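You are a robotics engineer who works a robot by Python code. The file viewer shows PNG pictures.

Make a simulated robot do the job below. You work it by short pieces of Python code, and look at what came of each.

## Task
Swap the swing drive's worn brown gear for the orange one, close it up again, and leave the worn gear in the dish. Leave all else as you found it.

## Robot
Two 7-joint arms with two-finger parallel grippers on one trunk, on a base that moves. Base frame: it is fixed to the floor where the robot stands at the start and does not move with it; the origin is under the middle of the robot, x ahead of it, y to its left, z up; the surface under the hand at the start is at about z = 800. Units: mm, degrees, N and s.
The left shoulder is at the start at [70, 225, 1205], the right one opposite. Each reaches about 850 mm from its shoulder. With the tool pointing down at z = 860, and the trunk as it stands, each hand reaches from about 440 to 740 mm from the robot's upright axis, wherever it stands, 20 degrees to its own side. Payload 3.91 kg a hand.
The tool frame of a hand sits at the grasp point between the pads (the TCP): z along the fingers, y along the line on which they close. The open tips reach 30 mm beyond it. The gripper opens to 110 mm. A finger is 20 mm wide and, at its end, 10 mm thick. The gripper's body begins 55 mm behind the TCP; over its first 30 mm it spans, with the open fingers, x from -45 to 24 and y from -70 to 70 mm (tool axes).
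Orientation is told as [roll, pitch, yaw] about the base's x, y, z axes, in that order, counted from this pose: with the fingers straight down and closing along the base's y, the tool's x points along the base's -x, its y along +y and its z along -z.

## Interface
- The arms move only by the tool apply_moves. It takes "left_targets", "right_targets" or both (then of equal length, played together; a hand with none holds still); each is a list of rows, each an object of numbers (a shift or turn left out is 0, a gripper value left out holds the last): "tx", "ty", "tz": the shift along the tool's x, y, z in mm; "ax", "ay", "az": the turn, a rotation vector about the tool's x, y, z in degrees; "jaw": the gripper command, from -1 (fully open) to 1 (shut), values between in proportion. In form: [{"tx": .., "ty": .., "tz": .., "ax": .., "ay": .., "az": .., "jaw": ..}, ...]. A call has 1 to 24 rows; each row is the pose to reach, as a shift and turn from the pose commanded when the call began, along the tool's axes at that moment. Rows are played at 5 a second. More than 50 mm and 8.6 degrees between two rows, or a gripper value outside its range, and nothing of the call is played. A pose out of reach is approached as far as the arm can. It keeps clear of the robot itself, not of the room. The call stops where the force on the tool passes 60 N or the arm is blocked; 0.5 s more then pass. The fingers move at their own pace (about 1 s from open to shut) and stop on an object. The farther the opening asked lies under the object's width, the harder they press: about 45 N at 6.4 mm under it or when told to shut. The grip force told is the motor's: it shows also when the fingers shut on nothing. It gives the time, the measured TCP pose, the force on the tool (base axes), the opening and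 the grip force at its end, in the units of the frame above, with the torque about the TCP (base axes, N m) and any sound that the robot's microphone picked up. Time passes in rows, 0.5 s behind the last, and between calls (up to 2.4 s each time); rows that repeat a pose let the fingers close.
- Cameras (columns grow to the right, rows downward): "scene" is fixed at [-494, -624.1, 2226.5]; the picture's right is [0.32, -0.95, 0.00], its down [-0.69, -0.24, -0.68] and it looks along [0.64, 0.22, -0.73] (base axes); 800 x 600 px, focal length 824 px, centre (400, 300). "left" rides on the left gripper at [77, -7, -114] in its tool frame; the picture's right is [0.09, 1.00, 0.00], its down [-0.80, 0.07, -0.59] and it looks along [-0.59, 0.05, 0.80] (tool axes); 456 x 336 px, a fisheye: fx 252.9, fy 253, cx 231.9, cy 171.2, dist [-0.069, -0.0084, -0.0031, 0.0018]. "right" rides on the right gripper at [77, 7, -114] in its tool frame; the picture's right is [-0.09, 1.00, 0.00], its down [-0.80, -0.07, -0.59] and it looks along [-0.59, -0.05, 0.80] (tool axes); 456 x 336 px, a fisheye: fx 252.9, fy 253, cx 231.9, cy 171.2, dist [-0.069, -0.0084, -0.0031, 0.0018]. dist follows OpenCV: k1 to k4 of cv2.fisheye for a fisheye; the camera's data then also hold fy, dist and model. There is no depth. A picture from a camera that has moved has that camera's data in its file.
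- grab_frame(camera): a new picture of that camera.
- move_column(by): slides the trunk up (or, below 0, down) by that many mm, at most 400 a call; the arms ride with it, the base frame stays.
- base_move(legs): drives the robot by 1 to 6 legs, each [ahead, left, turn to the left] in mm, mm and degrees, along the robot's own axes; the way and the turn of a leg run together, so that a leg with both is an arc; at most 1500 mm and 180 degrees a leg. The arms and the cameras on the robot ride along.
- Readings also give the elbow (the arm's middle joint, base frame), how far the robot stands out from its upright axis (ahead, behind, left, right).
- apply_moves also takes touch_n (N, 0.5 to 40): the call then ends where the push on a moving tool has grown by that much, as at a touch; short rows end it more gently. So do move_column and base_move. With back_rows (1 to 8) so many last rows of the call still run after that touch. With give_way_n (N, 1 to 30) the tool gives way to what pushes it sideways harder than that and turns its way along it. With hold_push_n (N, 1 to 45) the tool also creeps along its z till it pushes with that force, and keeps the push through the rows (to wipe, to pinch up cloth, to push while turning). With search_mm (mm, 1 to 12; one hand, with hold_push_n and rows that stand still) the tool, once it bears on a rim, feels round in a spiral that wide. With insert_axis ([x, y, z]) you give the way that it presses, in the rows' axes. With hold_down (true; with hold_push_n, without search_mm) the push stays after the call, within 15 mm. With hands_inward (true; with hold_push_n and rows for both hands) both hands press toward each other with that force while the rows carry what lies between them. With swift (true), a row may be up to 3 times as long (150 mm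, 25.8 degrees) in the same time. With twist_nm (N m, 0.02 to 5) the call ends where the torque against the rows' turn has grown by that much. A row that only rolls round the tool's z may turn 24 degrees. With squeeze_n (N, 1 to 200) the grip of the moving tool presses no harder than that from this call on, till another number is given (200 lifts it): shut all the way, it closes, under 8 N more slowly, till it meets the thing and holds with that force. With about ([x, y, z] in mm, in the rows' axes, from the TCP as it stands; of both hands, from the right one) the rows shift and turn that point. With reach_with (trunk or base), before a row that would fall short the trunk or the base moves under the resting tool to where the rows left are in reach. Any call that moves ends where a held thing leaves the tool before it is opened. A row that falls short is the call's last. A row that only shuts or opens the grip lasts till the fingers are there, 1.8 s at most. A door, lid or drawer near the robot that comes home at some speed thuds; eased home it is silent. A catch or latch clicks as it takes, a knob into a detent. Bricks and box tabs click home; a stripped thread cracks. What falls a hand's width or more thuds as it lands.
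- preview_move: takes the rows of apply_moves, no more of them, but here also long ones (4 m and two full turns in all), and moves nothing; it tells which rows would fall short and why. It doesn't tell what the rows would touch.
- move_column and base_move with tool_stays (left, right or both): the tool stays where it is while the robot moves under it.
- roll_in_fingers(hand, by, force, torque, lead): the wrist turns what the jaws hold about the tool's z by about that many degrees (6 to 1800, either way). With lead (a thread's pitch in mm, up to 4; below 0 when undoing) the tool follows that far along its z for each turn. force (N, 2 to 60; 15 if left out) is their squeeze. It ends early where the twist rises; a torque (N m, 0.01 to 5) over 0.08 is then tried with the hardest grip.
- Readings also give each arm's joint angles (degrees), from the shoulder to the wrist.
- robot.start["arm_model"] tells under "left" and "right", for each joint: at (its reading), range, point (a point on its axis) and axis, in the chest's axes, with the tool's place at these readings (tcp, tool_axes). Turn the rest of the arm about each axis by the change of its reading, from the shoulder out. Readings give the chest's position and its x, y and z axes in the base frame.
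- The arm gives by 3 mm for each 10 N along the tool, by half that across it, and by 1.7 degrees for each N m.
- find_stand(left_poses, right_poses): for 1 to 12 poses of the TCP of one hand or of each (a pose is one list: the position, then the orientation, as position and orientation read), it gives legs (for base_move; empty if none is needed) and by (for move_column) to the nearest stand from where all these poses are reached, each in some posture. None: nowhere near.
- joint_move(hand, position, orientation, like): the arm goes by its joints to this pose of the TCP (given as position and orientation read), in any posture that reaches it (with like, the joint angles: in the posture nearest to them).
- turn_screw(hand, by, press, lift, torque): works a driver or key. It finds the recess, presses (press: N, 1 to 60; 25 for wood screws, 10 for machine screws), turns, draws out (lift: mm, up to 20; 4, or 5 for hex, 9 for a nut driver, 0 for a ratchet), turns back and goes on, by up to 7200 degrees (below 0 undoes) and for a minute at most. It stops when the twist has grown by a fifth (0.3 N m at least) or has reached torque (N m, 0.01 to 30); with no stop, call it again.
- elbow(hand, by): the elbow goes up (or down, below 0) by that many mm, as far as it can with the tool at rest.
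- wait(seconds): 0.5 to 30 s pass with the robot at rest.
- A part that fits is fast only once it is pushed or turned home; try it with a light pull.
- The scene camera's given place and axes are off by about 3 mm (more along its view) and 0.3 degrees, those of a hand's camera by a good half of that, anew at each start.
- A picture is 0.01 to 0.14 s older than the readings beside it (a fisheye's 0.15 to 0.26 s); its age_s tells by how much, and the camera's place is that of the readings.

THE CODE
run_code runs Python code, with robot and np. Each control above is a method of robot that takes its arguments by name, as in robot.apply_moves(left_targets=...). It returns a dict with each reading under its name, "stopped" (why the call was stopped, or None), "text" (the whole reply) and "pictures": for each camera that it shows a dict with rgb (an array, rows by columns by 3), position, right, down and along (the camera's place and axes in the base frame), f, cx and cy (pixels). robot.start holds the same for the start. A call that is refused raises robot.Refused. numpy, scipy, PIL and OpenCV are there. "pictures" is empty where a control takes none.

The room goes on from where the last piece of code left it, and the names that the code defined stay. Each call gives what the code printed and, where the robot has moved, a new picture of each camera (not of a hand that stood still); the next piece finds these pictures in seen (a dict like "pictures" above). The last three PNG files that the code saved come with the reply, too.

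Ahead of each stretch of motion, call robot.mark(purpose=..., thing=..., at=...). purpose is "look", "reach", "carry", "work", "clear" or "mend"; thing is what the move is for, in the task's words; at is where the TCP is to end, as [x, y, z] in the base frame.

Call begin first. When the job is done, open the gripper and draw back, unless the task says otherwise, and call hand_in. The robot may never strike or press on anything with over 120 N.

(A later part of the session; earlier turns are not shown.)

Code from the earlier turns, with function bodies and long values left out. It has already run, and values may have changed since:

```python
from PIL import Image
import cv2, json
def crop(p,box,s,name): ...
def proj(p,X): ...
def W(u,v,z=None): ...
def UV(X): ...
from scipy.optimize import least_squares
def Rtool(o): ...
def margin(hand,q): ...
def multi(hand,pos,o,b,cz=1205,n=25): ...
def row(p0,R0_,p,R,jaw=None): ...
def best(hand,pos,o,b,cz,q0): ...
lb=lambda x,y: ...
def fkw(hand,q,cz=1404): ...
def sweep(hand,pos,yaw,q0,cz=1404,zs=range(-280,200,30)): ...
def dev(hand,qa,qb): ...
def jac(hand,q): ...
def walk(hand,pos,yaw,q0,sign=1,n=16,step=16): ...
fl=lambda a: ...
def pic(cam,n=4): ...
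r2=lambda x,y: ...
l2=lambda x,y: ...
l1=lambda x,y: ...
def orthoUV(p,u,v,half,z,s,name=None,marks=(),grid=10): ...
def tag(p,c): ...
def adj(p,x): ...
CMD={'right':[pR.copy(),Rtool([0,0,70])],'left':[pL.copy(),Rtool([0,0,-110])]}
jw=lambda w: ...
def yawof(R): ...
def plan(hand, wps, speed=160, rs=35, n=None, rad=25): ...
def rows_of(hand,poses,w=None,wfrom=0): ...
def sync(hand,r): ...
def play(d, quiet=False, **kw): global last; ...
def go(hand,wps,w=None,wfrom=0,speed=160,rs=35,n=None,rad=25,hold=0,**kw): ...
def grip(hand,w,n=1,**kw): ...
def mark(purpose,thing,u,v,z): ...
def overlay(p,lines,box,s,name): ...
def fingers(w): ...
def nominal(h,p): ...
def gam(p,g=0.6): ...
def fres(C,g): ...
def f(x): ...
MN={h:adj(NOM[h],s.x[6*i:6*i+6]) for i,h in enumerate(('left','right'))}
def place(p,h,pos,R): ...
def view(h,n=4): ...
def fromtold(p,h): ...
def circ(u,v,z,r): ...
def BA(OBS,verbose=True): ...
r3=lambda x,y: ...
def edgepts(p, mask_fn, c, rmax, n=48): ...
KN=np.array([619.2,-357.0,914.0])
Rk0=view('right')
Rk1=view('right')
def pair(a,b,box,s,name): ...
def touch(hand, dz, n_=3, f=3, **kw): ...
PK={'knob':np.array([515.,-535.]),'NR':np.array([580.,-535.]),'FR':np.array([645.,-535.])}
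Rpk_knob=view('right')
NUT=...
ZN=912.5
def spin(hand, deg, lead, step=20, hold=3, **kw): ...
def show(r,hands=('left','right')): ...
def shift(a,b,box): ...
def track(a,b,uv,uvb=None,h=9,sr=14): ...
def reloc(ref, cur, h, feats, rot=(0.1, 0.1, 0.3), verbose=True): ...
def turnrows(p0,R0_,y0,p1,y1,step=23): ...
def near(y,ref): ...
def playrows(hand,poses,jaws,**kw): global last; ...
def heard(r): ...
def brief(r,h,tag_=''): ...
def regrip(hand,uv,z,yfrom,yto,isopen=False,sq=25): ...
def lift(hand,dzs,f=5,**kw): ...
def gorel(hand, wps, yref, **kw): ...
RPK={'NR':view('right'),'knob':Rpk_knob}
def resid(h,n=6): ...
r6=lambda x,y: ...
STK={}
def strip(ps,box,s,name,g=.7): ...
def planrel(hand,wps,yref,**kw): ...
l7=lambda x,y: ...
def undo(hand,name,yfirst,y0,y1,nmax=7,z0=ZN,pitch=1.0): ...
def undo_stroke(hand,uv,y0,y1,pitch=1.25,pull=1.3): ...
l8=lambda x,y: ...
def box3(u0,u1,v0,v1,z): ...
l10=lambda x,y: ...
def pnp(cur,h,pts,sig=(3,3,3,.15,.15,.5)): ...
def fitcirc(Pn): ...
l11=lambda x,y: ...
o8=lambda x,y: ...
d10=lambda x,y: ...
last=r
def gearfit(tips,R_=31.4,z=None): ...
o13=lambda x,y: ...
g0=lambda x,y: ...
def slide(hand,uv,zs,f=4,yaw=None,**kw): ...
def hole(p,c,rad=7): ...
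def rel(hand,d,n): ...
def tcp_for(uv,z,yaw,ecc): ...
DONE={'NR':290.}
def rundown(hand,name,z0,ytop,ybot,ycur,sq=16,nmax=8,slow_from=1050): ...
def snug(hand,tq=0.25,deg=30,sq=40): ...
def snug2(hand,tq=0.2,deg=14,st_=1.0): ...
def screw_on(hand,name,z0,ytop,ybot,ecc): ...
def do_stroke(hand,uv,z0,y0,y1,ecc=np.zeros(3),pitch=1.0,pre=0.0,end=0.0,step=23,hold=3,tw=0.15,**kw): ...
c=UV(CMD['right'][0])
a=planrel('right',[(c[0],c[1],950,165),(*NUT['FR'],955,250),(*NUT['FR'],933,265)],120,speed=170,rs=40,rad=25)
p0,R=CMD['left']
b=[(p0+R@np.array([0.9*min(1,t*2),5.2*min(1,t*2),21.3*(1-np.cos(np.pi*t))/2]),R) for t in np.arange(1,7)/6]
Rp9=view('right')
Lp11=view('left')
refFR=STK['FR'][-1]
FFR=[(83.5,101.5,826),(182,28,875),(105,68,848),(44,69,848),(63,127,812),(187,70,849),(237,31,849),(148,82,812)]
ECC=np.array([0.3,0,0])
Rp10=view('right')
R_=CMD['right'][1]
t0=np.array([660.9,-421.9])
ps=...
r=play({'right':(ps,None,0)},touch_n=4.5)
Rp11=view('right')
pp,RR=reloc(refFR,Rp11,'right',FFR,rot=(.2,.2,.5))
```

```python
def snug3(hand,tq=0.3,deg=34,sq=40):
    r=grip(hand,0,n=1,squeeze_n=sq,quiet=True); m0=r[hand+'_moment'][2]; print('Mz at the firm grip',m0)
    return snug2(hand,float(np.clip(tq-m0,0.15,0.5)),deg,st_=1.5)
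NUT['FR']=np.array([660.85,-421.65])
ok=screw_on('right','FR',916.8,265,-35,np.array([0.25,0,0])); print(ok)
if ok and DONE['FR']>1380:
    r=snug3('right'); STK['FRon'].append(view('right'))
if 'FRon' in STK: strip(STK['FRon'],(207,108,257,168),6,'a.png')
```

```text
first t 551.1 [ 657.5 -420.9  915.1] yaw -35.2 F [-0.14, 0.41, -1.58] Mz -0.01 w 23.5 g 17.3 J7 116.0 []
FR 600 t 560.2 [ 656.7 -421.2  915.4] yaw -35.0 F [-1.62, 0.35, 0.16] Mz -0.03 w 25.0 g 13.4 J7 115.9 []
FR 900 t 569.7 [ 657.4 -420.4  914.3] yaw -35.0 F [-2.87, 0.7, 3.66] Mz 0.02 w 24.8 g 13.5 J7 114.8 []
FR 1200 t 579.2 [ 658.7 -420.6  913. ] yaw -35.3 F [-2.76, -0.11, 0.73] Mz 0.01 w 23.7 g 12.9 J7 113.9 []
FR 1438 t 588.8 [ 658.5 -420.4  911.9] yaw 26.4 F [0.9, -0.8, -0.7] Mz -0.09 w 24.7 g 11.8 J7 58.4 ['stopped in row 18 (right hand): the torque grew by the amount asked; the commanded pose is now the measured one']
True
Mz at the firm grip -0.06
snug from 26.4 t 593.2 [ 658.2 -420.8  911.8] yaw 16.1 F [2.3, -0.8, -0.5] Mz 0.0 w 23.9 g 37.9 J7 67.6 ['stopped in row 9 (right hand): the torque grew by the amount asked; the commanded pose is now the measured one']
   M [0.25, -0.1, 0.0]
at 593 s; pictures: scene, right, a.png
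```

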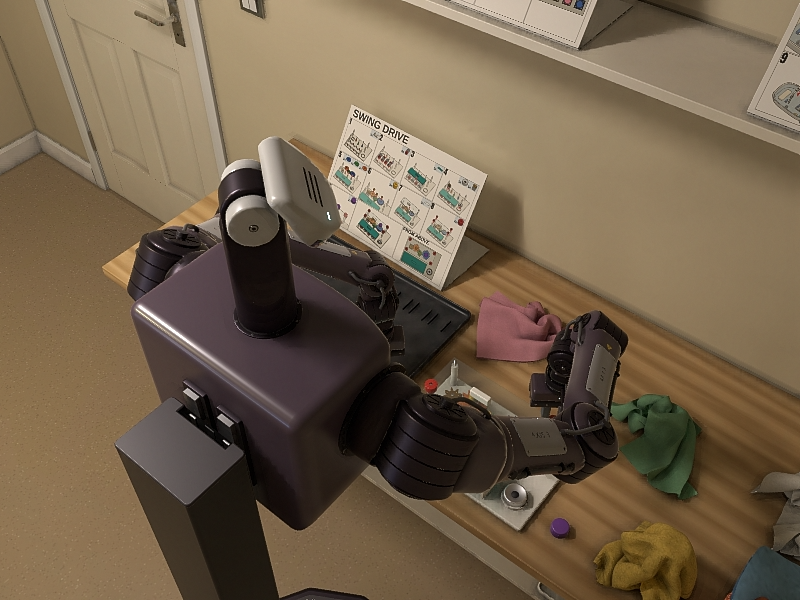

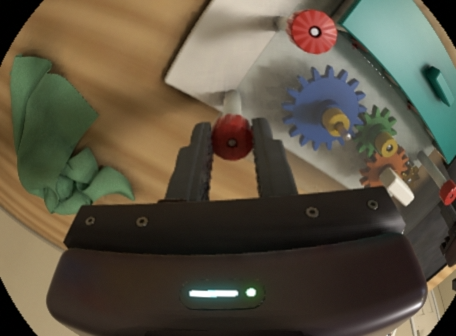

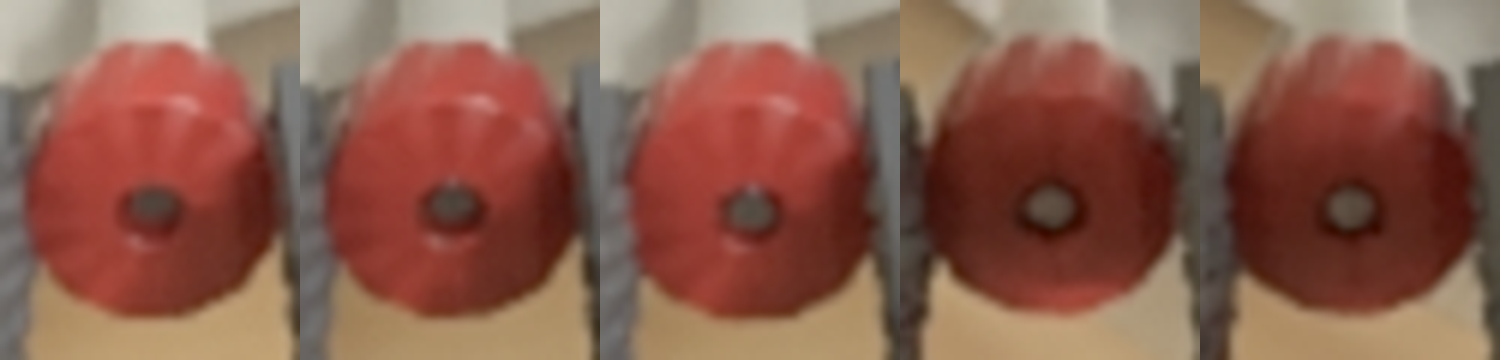

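```python
mark('clear','far right red nut',*NUT['FR'],955)
r=grip('right',44,quiet=True)
CMD['right'][0]=CMD['right'][0]+W(-2.4,1.0,-1.0)
CMD['left']=[W(583.5,-38.1,836.0),Rtool([-0.3,0,-155])]
mark('carry','far left red nut',*NUT['FL'],ZN+4)
c=UV(CMD['left'][0])
b=planrel('left',[(c[0],c[1],950,250),(*NUT['FL'],955,325),(*NUT['FL'],933,340)],205,speed=170,rs=40,rad=25)
a=planrel('right',[(658.5,-420.6,955,22),(*PK['knob'],945,62),(*PK['knob'],860,70)],16,n=len(b),rad=25)
r=play({'right':(a,None,0),'left':(b,None,0)})
Rk2=view('right'); Lp12=view('left'); refFL=STK['FL'][-1]
print(UV(refFL['tp']),'left in hand',shift(refFL,Lp12,(212,122,248,162)))
pair(gam(refFL,.8),gam(Lp12,.8),(0,0,280,190),2.5,'a.png')
```

```text
t 599.7 stopped: None
  right uv [ 514.2 -536.2  859. ] o [-0.1, 0.0, 69.7] F [-0.2, -0.1, 0.0] mean None M [-0.01, -0.01, 0.02] w 44.3 g 0.0 q [43.4, 52.8, -80.6, 83.1, -56.3, -22.6, 20.9]
  left uv [ 662.8 -178.5  933.5] o [0.2, 0.0, -19.9] F [0.1, 0.2, 0.1] mean None M [0.0, -0.02, -0.01] w 23.5 g 16.6 q [60.7, 4.8, -74.6, 40.6, -73.7, -27.8, 118.1]
   cmd [ 515. -535.  860.] [ 0.  0. 70.]
   cmd [ 662.6 -181.2  933. ] [  0.   0. -20.]
    ["left joints allow a turn about the tool's z of: [330.0, -160.0]", "right joints allow a turn about the tool's z of: [330.0, -220.0]"]
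[ 662.6 -181.2  919.1] left in hand [0.11, 0.34, 0.98]
at 600 s; pictures: scene, right, left, a.png
```

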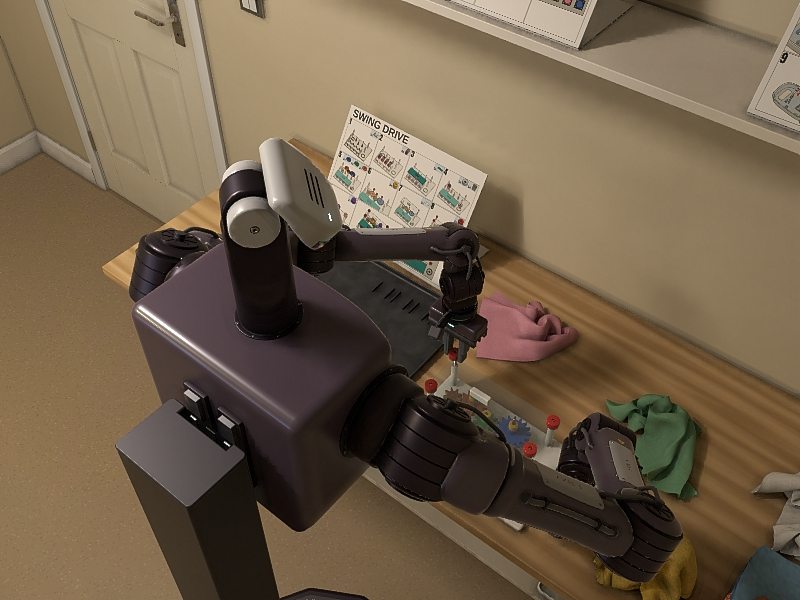

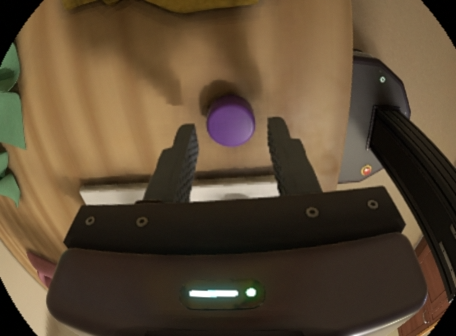

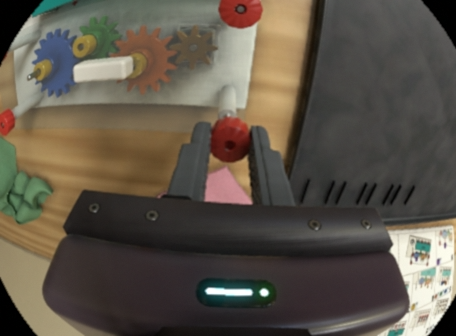

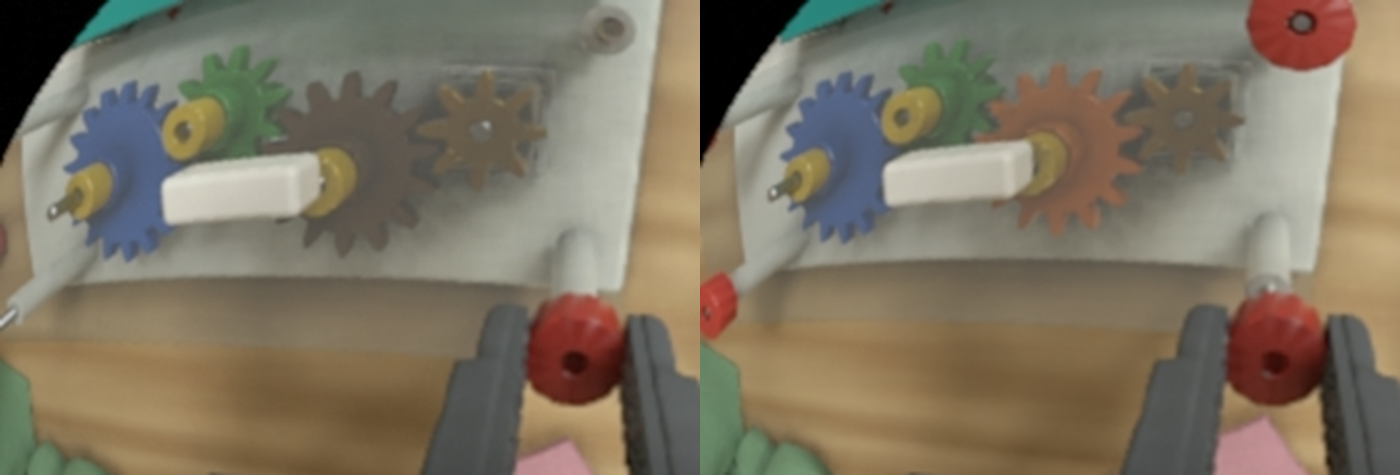

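```python
FFL=[(193,51,848.4),(76,52,873),(36,78,873),(248,115,812),(216,30,825),(230,94,812),(52,101,849)]
pp,RR=reloc(refFL,Lp12,'left',FFL,rot=(.2,.2,.5)); print(UV(pp),yawof(RR))
CMD['left']=[pp,CMD['left'][1]]
NUT['FL']=np.array([662.6,-181.2]); t0=NUT['FL']+[-0.15,0]
r=gorel('left',[(*t0,929,340)],340,speed=25,n=3)
Lp13=view('left'); pp,RR=reloc(refFL,Lp13,'left',FFL,rot=(.2,.2,.5)); print(UV(pp),yawof(RR))
CMD['left']=[W(*(t0+0.6*(UV(pp)[:2]-t0)),pp[2]),CMD['left'][1]]
r=slide('left',t0,[928,926.8,925.5,924,922.3,920.5,919,917.5,916,914.5,913,911.5],f=4)
Lp14=view('left'); pp,RR=reloc(refFL,Lp14,'left',FFL,rot=(.2,.2,.5)); print(UV(pp),yawof(RR))
strip([refFL,Lp13,Lp14],(198,85,262,165),8,'a.png')
```

```text
reloc d [1.83, 1.98, 1.04] [0.04, -0.03, -0.05] res [-0.1  0.2  0.4 -0.1  0.1  0.  -0.  -0.1 -0.3  0. ] cc [0.76, 0.96, 0.96, 0.93, 0.7, 0.98, 0.99]
[ 664.4 -179.2  934. ] [  0.1  -0.  -20.1]
t 600.7 stopped: None
  left uv [ 661.8 -181.6  928.4] o [0.2, 0.0, -19.9] F [-0.1, 0.6, 0.2] mean None M [0.0, -0.01, -0.01] w 23.5 g 16.5 q [60.2, 4.4, -74.8, 40.0, -72.9, -27.8, 117.7]
   cmd [ 662.5 -181.2  929. ] [  0.   0. -20.]
    ["left joints allow a turn about the tool's z of: [330.0, -160.0]"]
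reloc d [0.43, 1.5, 0.02] [0.0, -0.01, 0.12] res [-0.   0.2  0.3 -0.1  0.1  0.2 -0.  -0.4 -0.4  0.1] cc [0.74, 0.97, 0.96, 0.96, 0.76, 0.97, 0.99]
[ 662.9 -179.7  929. ] [  0.   -0.  -19.9]
t 602.0 stopped: stopped in row 4 (left hand): the force on the tool changed by as much as was asked; the commanded pose now lies on the row's line, as far along as the tool got
  left uv [ 660.9 -182.9  926.7] o [0.2, 0.0, -19.9] F [0.4, -0.3, 0.9] mean None M [0.04, 0.0, 0.0] w 23.5 g 16.3 q [60.1, 4.1, -74.9, 39.5, -72.6, -27.8, 117.4]
   cmd [ 660.9 -182.9  926.7] [  0.2   0.  -19.9]
    ["left joints allow a turn about the tool's z of: [330.0, -160.0]", "stopped in row 4 (left hand): the force on the tool changed by as much as was asked; the commanded pose now lies on the row's line, as far along as the tool got"]
reloc d [-1.65, -0.33, -0.56] [0.05, -0.23, 0.22] res [-0.3 -0.6  0.2  0.2  0.3 -0.1  0.1  0.3  0.  -0.  -0.5  0. ] cc [0.86, 0.98, 0.98, 0.98, 0.76, 0.99, 0.99]
[ 660.8 -181.5  926.1] [  0.1  -0.2 -19.8]
at 602 s; pictures: scene, left, a.png
```

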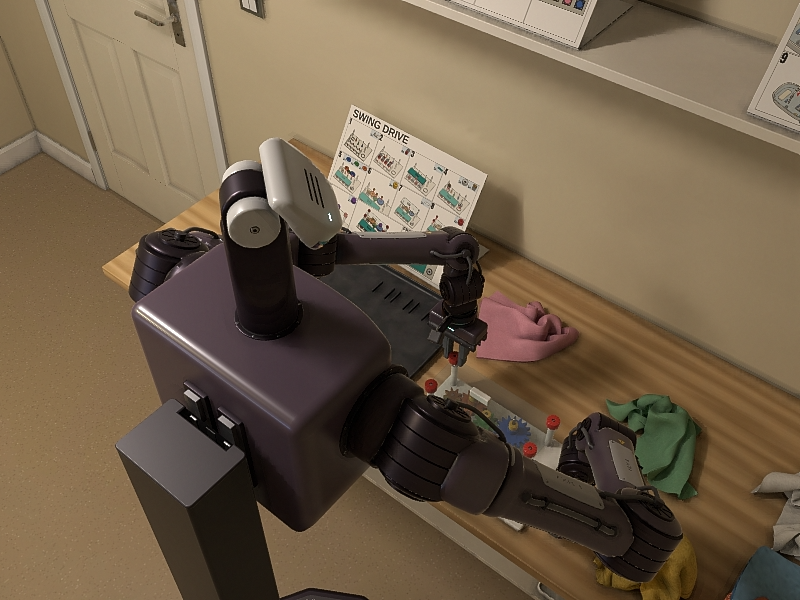

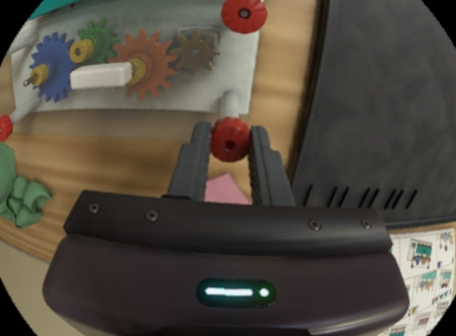

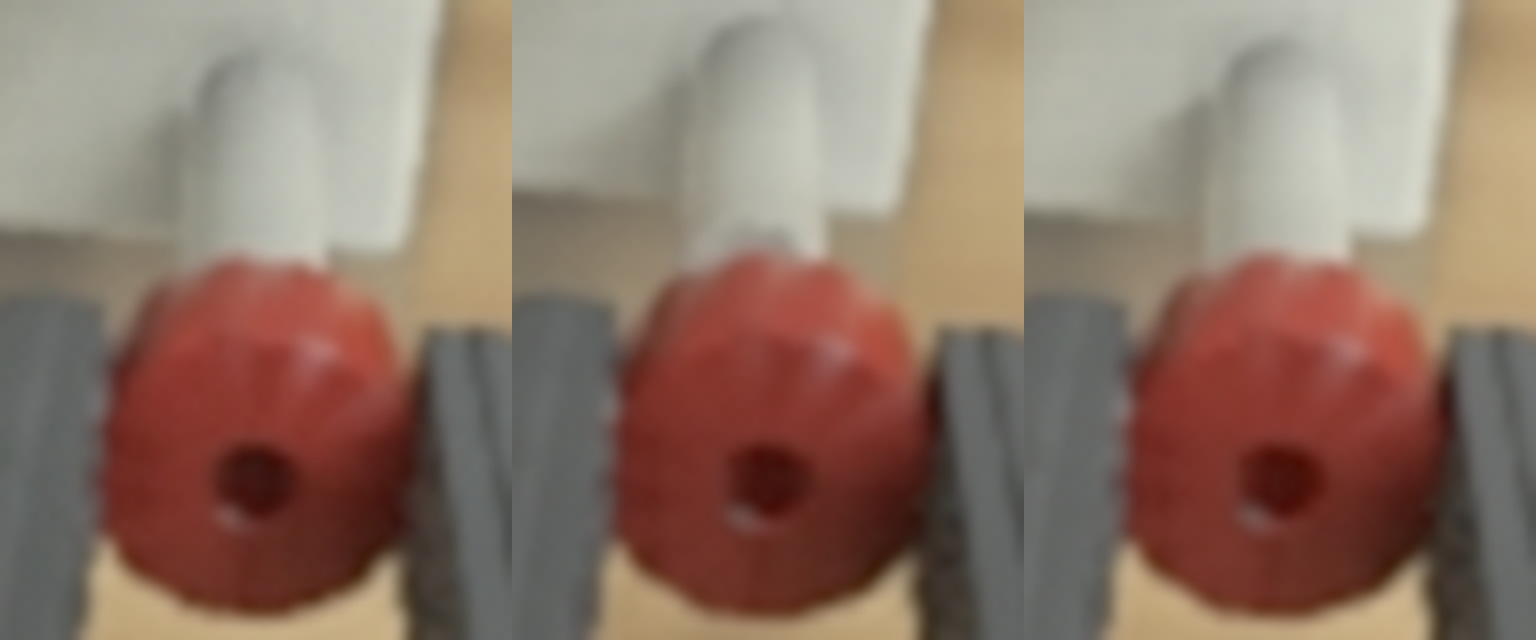

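```python
CMD['left']=[pp,CMD['left'][1]]; R_=CMD['left'][1]
t0=np.array([662.4,-181.3])
ps=[(W(661.3,-181.45,926.1),R_),(W(661.8,-181.4,925.9),R_),(W(662.2,-181.3,925.6),R_)]+[(W(*t0,z),R_) for z in [925.2,924.5,923.5,922,920.5,919,917.5,916,914.5,913,911.5]]
r=play({'left':(ps,None,0)},touch_n=4.5)
if r['stopped']: CMD['left']=[W(*t0,r['left_position'][2]),R_]
Lp14=view('left'); pp,RR=reloc(refFL,Lp14,'left',FFL,rot=(.2,.2,.5)); print(UV(pp),yawof(RR))
strip([refFL,Lp13,Lp14],(198,85,262,165),8,'a.png')
```

```text
t 605.1 stopped: stopped in row 13 (left hand): the force on the tool changed by as much as was asked; the commanded pose now lies on the row's line, as far along as the tool got
  left uv [ 663.9 -182.4  915.6] o [0.1, 0.0, -19.9] F [0.6, -0.7, 1.5] mean None M [-0.04, 0.07, 0.01] w 23.5 g 16.3 q [59.7, 2.8, -75.3, 36.5, -70.8, -27.2, 115.4]
   cmd [ 663.9 -182.4  915.6] [  0.1   0.  -19.9]
    ["left joints allow a turn about the tool's z of: [330.0, -150.0]", "stopped in row 13 (left hand): the force on the tool changed by as much as was asked; the commanded pose now lies on the row's line, as far along as the tool got"]
reloc d [1.42, -0.05, 0.68] [-0.06, -0.03, -0.03] res [-0.3  0.   0.1 -0.   0.2 -0.  -0.1  0.1  0.3 -0.   0.  -0.2 -0.5  0.2] cc [0.97, 0.98, 0.98, 0.99, 0.8, 0.99, 0.99]
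[ 663.8 -181.3  916.3] [ -0.  -0. -20.]
at 605 s; pictures: scene, left, a.png
```

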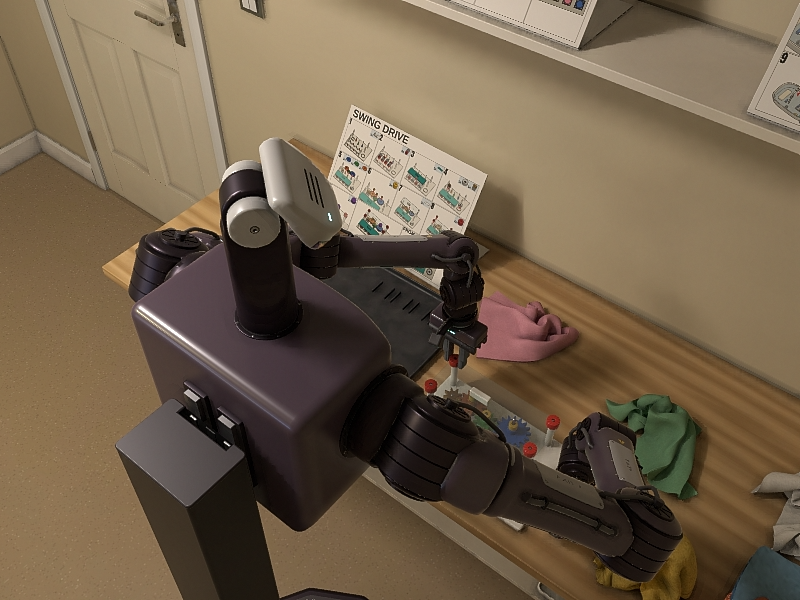

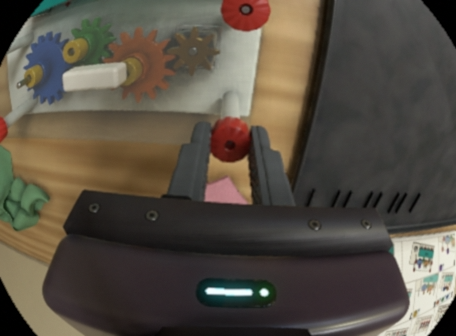

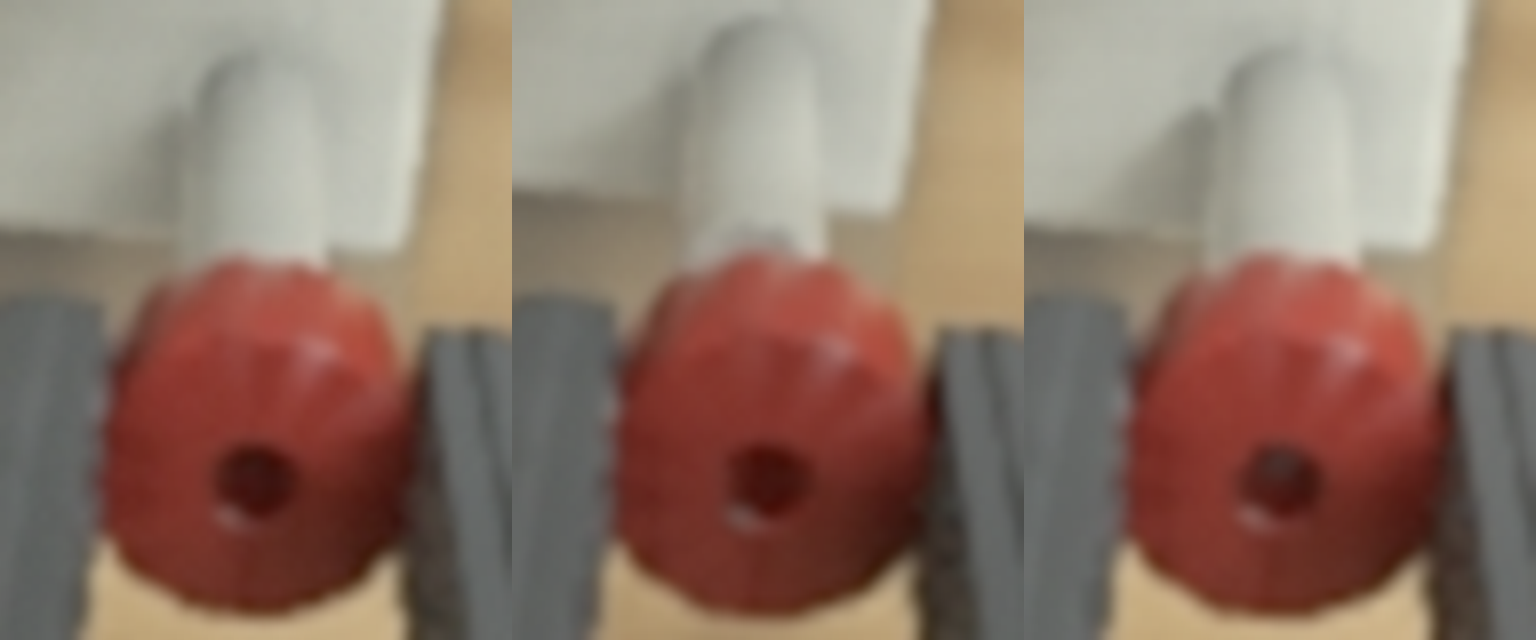

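```python
NUT['FL']=np.array([661.9,-181.3])
ok=screw_on('left','FL',915.6,340,35,np.array([0.5,0,0])); print(ok)
if ok and DONE['FL']>1380:
    r=snug3('left'); STK['FLon'].append(view('left'))
if 'FLon' in STK: strip(STK['FLon'],(205,110,255,170),6,'a.png')
```

```text
first t 609.0 [ 662.3 -183.4  915.2] yaw 35.2 F [1.39, -0.36, -2.1] Mz -0.01 w 23.5 g 17.0 J7 -151.0 []
FL 610 t 618.1 [ 662.4 -181.2  914. ] yaw 35.1 F [-1.5, 0.23, 0.08] Mz 0.0 w 24.7 g 13.6 J7 -153.0 []
FL 915 t 627.0 [ 662.4 -181.1  913.6] yaw 34.7 F [-1.66, -2.52, 0.04] Mz -0.01 w 25.4 g 12.8 J7 -151.8 []
FL 1220 t 635.7 [ 662.3 -182.1  913.2] yaw 35.0 F [1.78, 0.55, -0.25] Mz -0.04 w 25.0 g 13.4 J7 -151.5 []
FL 1444 t 644.9 [ 661.7 -184.4  911.9] yaw 115.5 F [-0.4, 0.1, 0.0] Mz -0.1 w 23.7 g 12.4 J7 -90.5 ['stopped in row 17 (left hand): the torque grew by the amount asked; the commanded pose is now the measured one']
True
Mz at the firm grip -0.1
snug from 115.5 t 651.8 [ 661.5 -184.4  911.8] yaw 95.2 F [-1.3, -1.0, 0.1] Mz 0.04 w 23.4 g 38.1 J7 -106.9 ['stopped in row 15 (left hand): the torque grew by the amount asked; the commanded pose is now the measured one']
   M [0.05, -0.38, 0.04]
at 652 s; pictures: scene, left, a.png
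```

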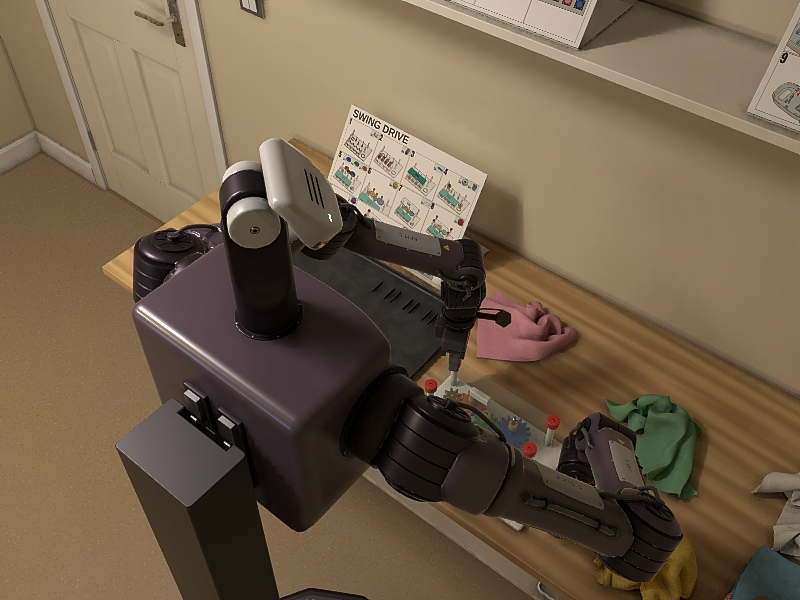

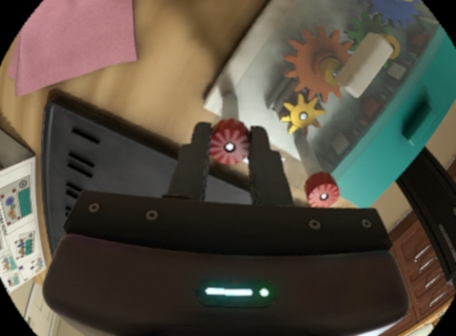

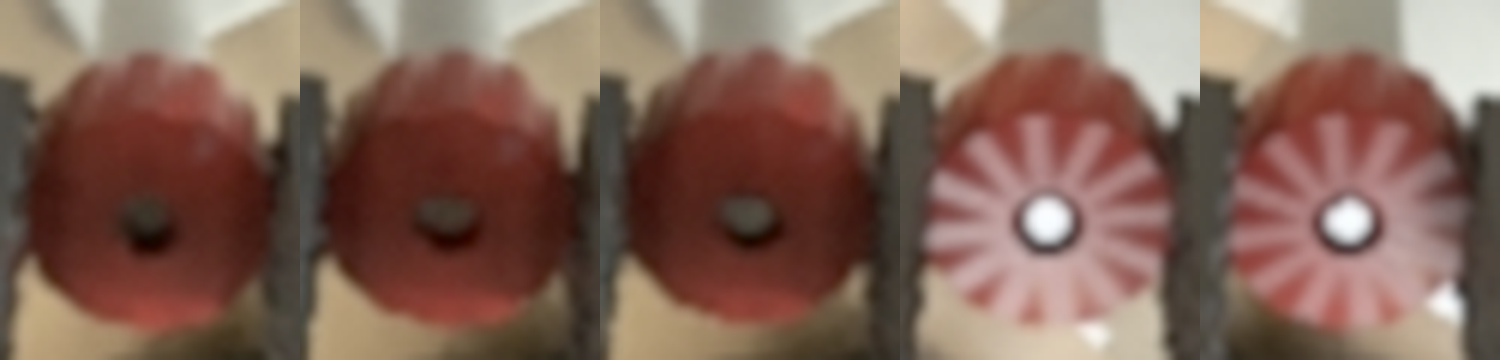

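```python
def knobfit(p,c,zt,h=16.5,R_=16.4):
    pts=edgepts(p,lambda I:(I[...,2]-I[...,1])/(I.sum(2)+30)-0.07,c,36,60)
    m=MN['right']
    def sil(x):
        a=np.linspace(0,2*np.pi,90); ring=lambda z:proj(m,np.c_[x[0]+x[2]*np.cos(a),x[1]+x[2]*np.sin(a),np.full(90,z)])
        return cv2.convexHull(np.r_[ring(zt),ring(zt+h)].astype(np.float32))
    def f(x):
        H=sil(x); return np.array([cv2.pointPolygonTest(H,(float(q[0]),float(q[1])),True) for q in pts])
    s=least_squares(f,[0,0,R_],diff_step=None,x_scale=1,jac=lambda x:np.array([(f(x+d)-f(x-d))/.1 for d in np.eye(3)*.05]).T,loss='soft_l1',f_scale=.4)
    return s.x.round(2).tolist(),round(float(np.median(abs(s.fun))),2)
for nm,p,c,zs in [('grip',Rk0,(232,135),(16,17.5)),('popped',Rk1,(232,135),(16,17.5)),('parked',Rpk_knob,(232,135),(16,17.5)),('hover',Rk2,(231,121),(41,42.5,44))]:
    print(nm,[(z,knobfit(p,c,z)) for z in zs])
```

```text
grip [(16, ([1.16, -0.44, 16.07], 0.56)), (17.5, ([0.32, -0.52, 16.26], 0.55))]
popped [(16, ([1.31, -0.51, 16.1], 0.43)), (17.5, ([0.48, -0.59, 16.31], 0.39))]
parked [(16, ([0.05, -1.01, 14.74], 1.24)), (17.5, ([-0.81, -1.09, 14.93], 1.24))]
hover [(41, ([-1.88, -1.34, 14.82], 0.72)), (42.5, ([-2.6, -1.41, 14.98], 0.71)), (44, ([-3.33, -1.49, 15.14], 0.71))]
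at 652 s; pictures: none, as the robot has not moved
```

```python
def tcirc(x,y,z,r): return [(x+r*np.cos(a),y+r*np.sin(a),z) for a in np.linspace(0,2*np.pi,49)]
def tview(p,h):
    q=dict(MN[h]); q['rgb']=p['rgb']; return q
ims=[]
for p,z in [(Rk1,17),(Rpk_knob,17),(Rk2,43)]:
    ims.append(overlay(tview(gam(p,.6),'right'),[tcirc(0,-0.5,z,16.4),tcirc(0,-0.5,z+16.5,16.4)],(197,85,267,175),8,'a.png'))
o=Image.new('RGB',(560*3,720)); [o.paste(im,(560*i,0)) for i,im in enumerate(ims)]; o.save('a.png')
```

```text
at 652 s; pictures: a.png
```

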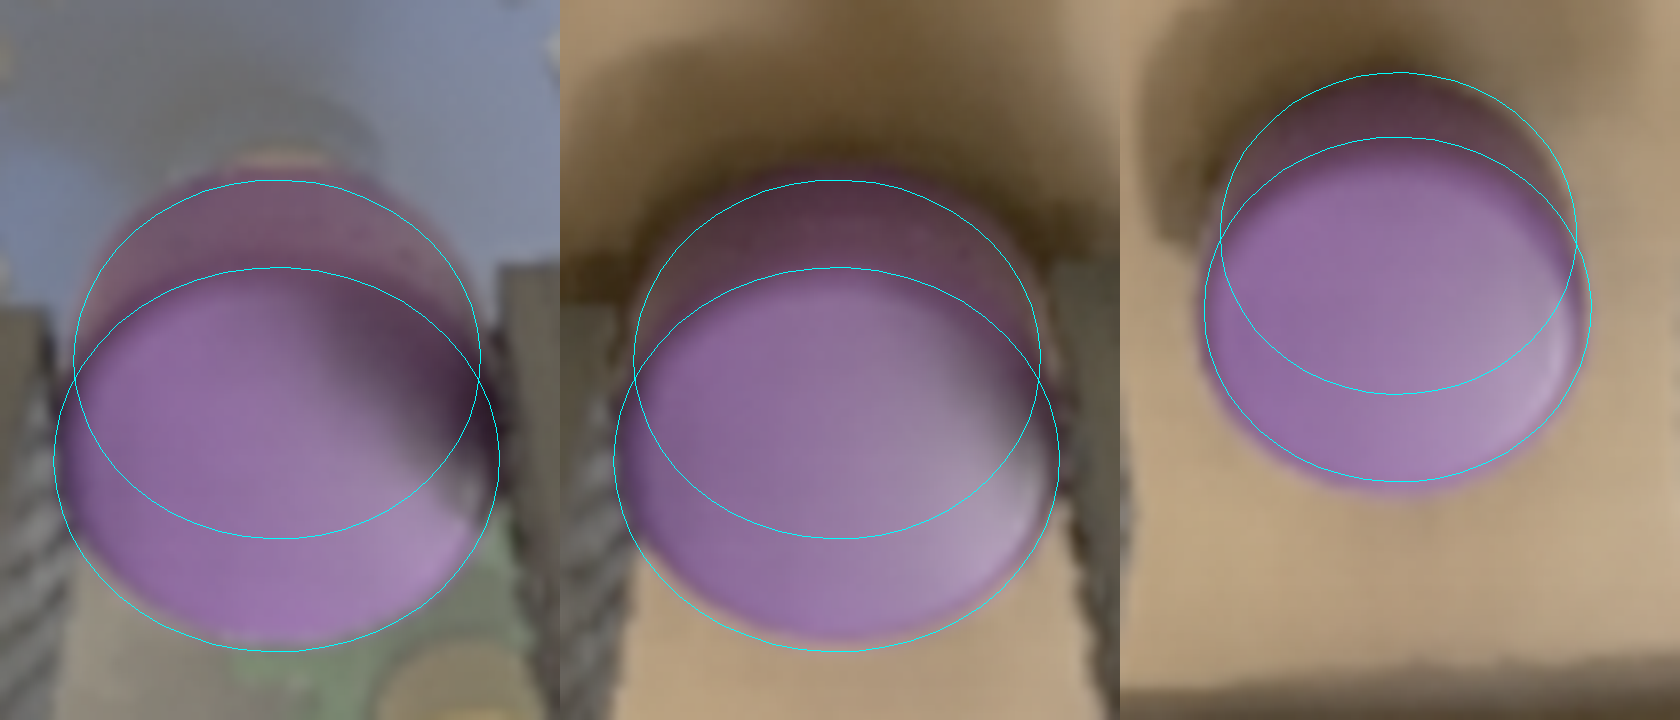

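```python
mark('clear','far left red nut',610,-110,985)
r=grip('left',45,quiet=True)
b=planrel('left',[(*NUT['FL'],965,110),(615,-120,1000,240)],95,speed=170,rs=40,rad=25)
p0,R=CMD['right']; a=[(p0+R@np.array([-2.0*min(1,t*2),-0.6*min(1,t*2),26*(1-np.cos(np.pi*t))/2]),R) for t in np.arange(1,7)/6]
mark('reach','purple knob',*PK['knob'],834)
r=play({'left':(b,100,6),'right':([tuple(CMD['right'])]*(len(b)-6)+a,None,0)})
r=grip('right',0,n=2,squeeze_n=45); Rk3=view('right')
print('in hand',shift(Rpk_knob,Rk3,(208,112,256,168)))
mark('carry','purple knob',*KN)
c=UV(CMD['right'][0])
r=gorel('right',[(c[0],c[1],950,70),(KN[0],KN[1],955,70),(KN[0],KN[1],932,70)],70,speed=170,rad=25)
Rk4=view('right'); Lk4=view('left')
pair(gam(Rk1,.8),gam(Rk4,.8),(110,0,380,200),2.6,'a.png'); crop(gam(Lk4,.8),(140,80,340,215),6,'b.png')
```

```text
t 657.6 stopped: None
  left uv [ 614.2 -121.3  999.5] o [-0.2, 0.3, -120.0] F [0.1, 0.1, -0.6] mean None M [0.02, -0.03, 0.01] w 99.4 g 0.0 q [77.0, 25.2, -98.5, 78.7, -74.1, -9.0, 43.5]
  right uv [ 515.9 -533.6  834.2] o [-0.1, 0.0, 69.7] F [0.5, -0.3, 0.1] mean None M [0.0, 0.01, 0.02] w 44.3 g 0.2 q [42.1, 49.6, -81.6, 77.8, -53.1, -22.0, 18.2]
   cmd [ 615. -120. 1000.] [   0.    0. -120.]
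   cmd [ 515.6 -533.   834. ] [ 0.  0. 70.]
    ["left joints allow a turn about the tool's z of: [240.0, -130.0]", "right joints allow a turn about the tool's z of: [310.0, -220.0]"]
t 658.8 stopped: None
  right uv [ 515.8 -534.1  833.9] o [0.0, -0.2, 69.8] F [0.5, 0.0, -0.4] mean [-0.08, 0.0, -0.26] M [0.0, -0.01, -0.04] w 32.6 g 45.1 q [42.1, 49.6, -81.6, 77.6, -53.2, -21.7, 18.1]
   cmd [ 515.6 -533.   834. ] [ 0.  0. 70.]
    ["right joints allow a turn about the tool's z of: [310.0, -220.0]"]
in hand [-0.61, -0.55, 1.0]
t 662.0 stopped: None
  right uv [ 618.6 -356.7  931.5] o [0.0, -0.1, 69.8] F [0.1, 0.4, 0.1] mean None M [-0.04, 0.03, 0.01] w 32.6 g 44.9 q [62.3, 23.0, -86.3, 66.2, -72.1, -20.0, 38.9]
   cmd [ 619.2 -357.   932. ] [ 0.  0. 70.]
    ["right joints allow a turn about the tool's z of: [150.0, -240.0]"]
at 662 s; pictures: scene, right, left, a.png, b.png
```

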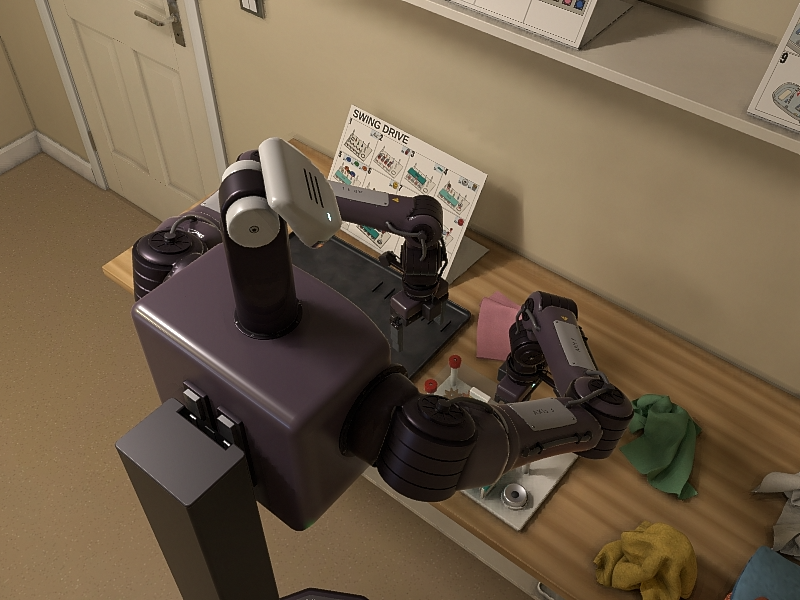

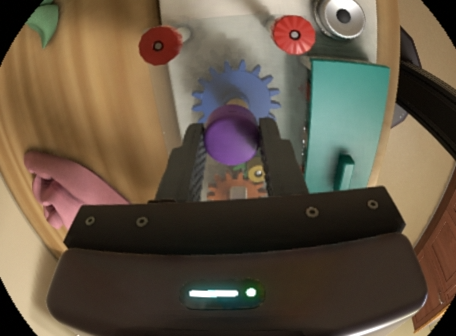

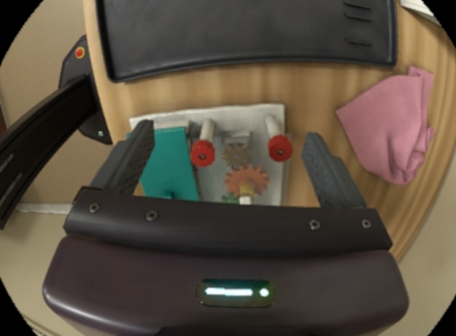

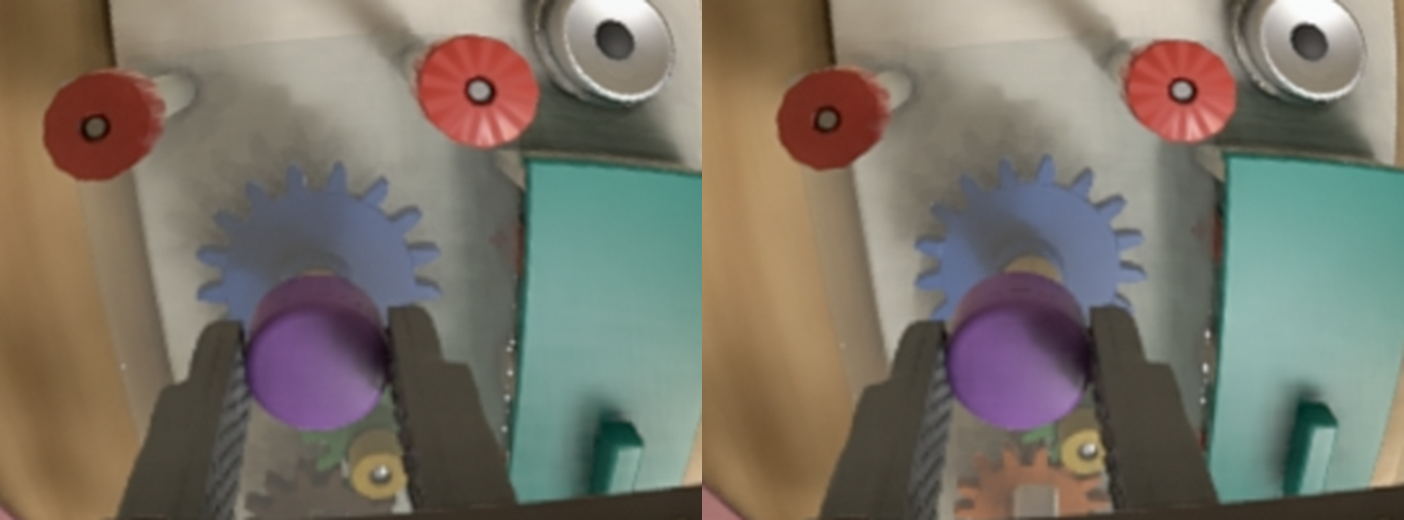

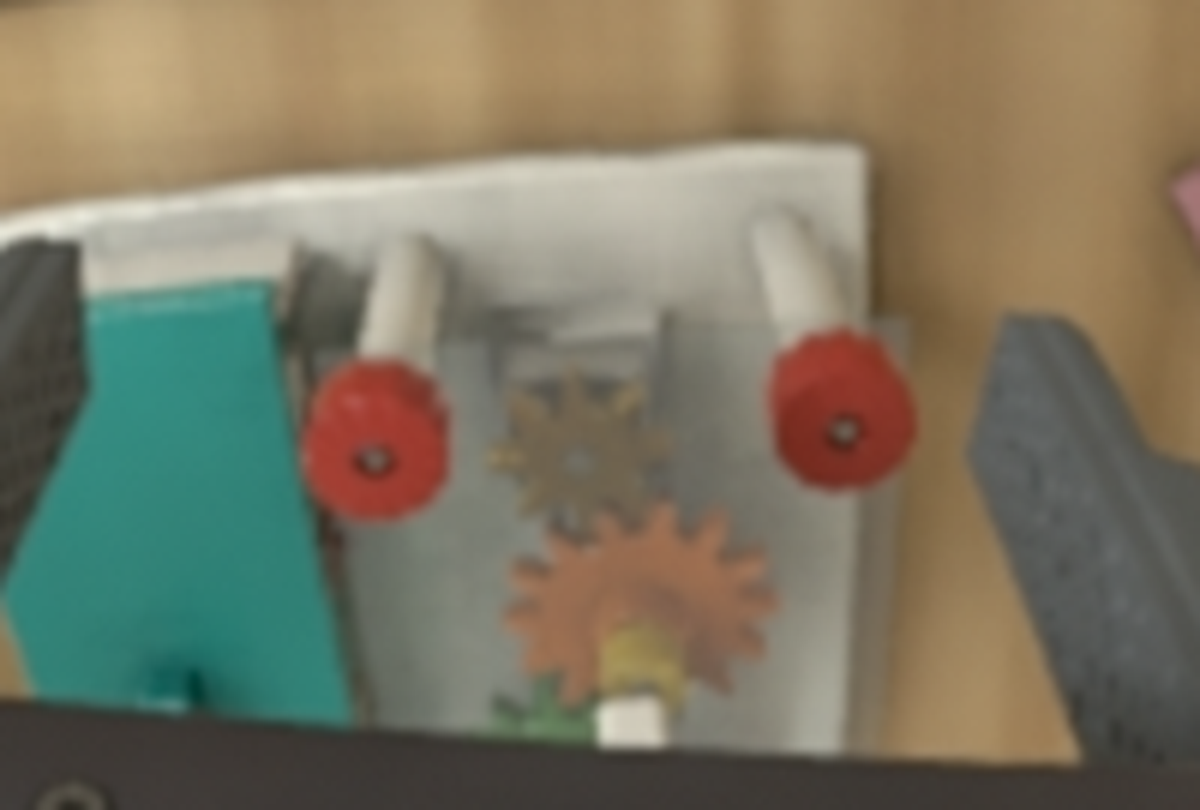

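```python
print(CMD['right'], UV(CMD['right'][0]))
cur=view('right')
from PIL import Image
a=np.hstack([Rk1['rgb'],cur['rgb']])
Image.fromarray(a.astype(np.uint8)).resize((a.shape[1]*2,a.shape[0]*2),Image.LANCZOS).save('cmp.png')
```

```text
[array([ 459.8, -547.2,  932. ]), array([[-0.3, -0.9,  0. ],
       [-0.9,  0.3,  0. ],
       [ 0. ,  0. , -1. ]])] [ 619.2 -357.   932. ]
at 662 s; pictures: cmp.png
```

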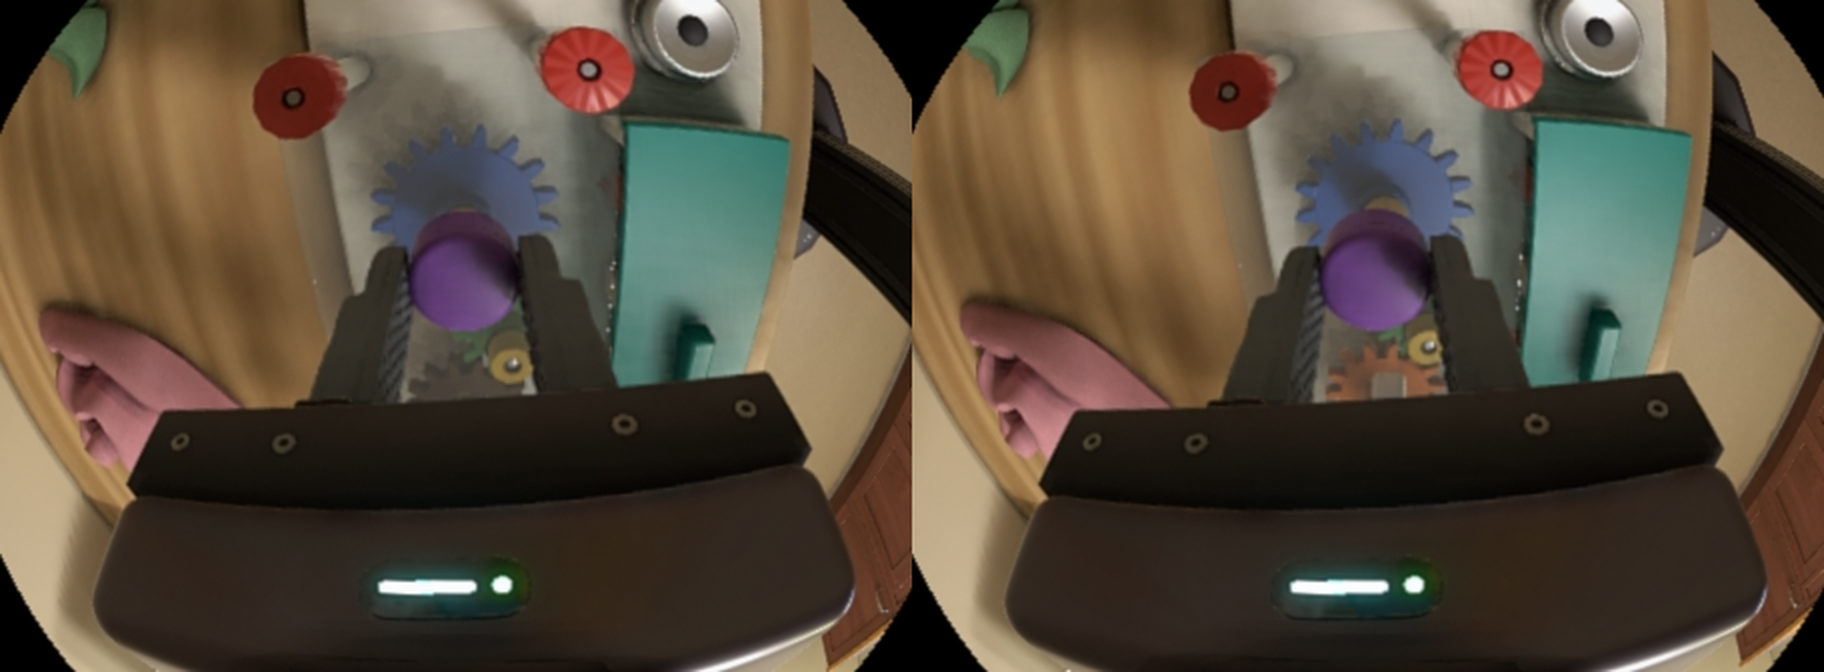

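```python
feats=[(146,49,892.5),(294,35,892.5),(346,15,826),(312,61,848),(256,182,873),(349,166,864)]
pp,RR=reloc(Rk1,cur,'right',feats,rot=(.2,.2,.5))
print(UV(pp), yawof(RR))
feats2=[(146,49,892.5),(294,35,892.5),(256,182,873)]
pp2,RR2=reloc(Rk1,cur,'right',feats2,rot=(.2,.2,.5))
print(UV(pp2), yawof(RR2))
print(last['right_position'], UV(np.array(last['right_position'])), last['right_orientation'])
print(Rk1.keys())
print(UV(Rk1['tp']), UV(Rk0['tp']))
strip([Rk0,Rk1,cur],(170,50,300,200),5,'st.png')
```

```text
reloc d [3.0, -1.04, 0.09] [0.09, -0.01, 0.19] res [ 0.1 -0.1 -0.  -0.   0.  -0.2 -0.3  0.2  0.1  0.1] cc [0.93, 0.94, 0.99, 0.94, 0.56, 0.98]
[ 622.2 -358.   932.1] [ 0.  -0.1 70.2]
reloc d [2.97, -0.97, -0.15] [-0.01, -0.01, 0.17] res [-0.  0. -0. -0.] cc [0.93, 0.94, 0.56]
[ 622.2 -358.   931.8] [-0.   0.  70.2]
[459.3, -546.8, 931.5] [ 618.6 -356.7  931.5] [0.0, -0.1, 69.8]
dict_keys(['position', 'right', 'down', 'along', 'f', 'cx', 'cy', 'fy', 'dist', 'model', 'age_s', 'rgb', 'tp', 'tR'])
[ 619.2 -357.   919. ] [ 619.2 -357.   914. ]
at 662 s; pictures: st.png
```

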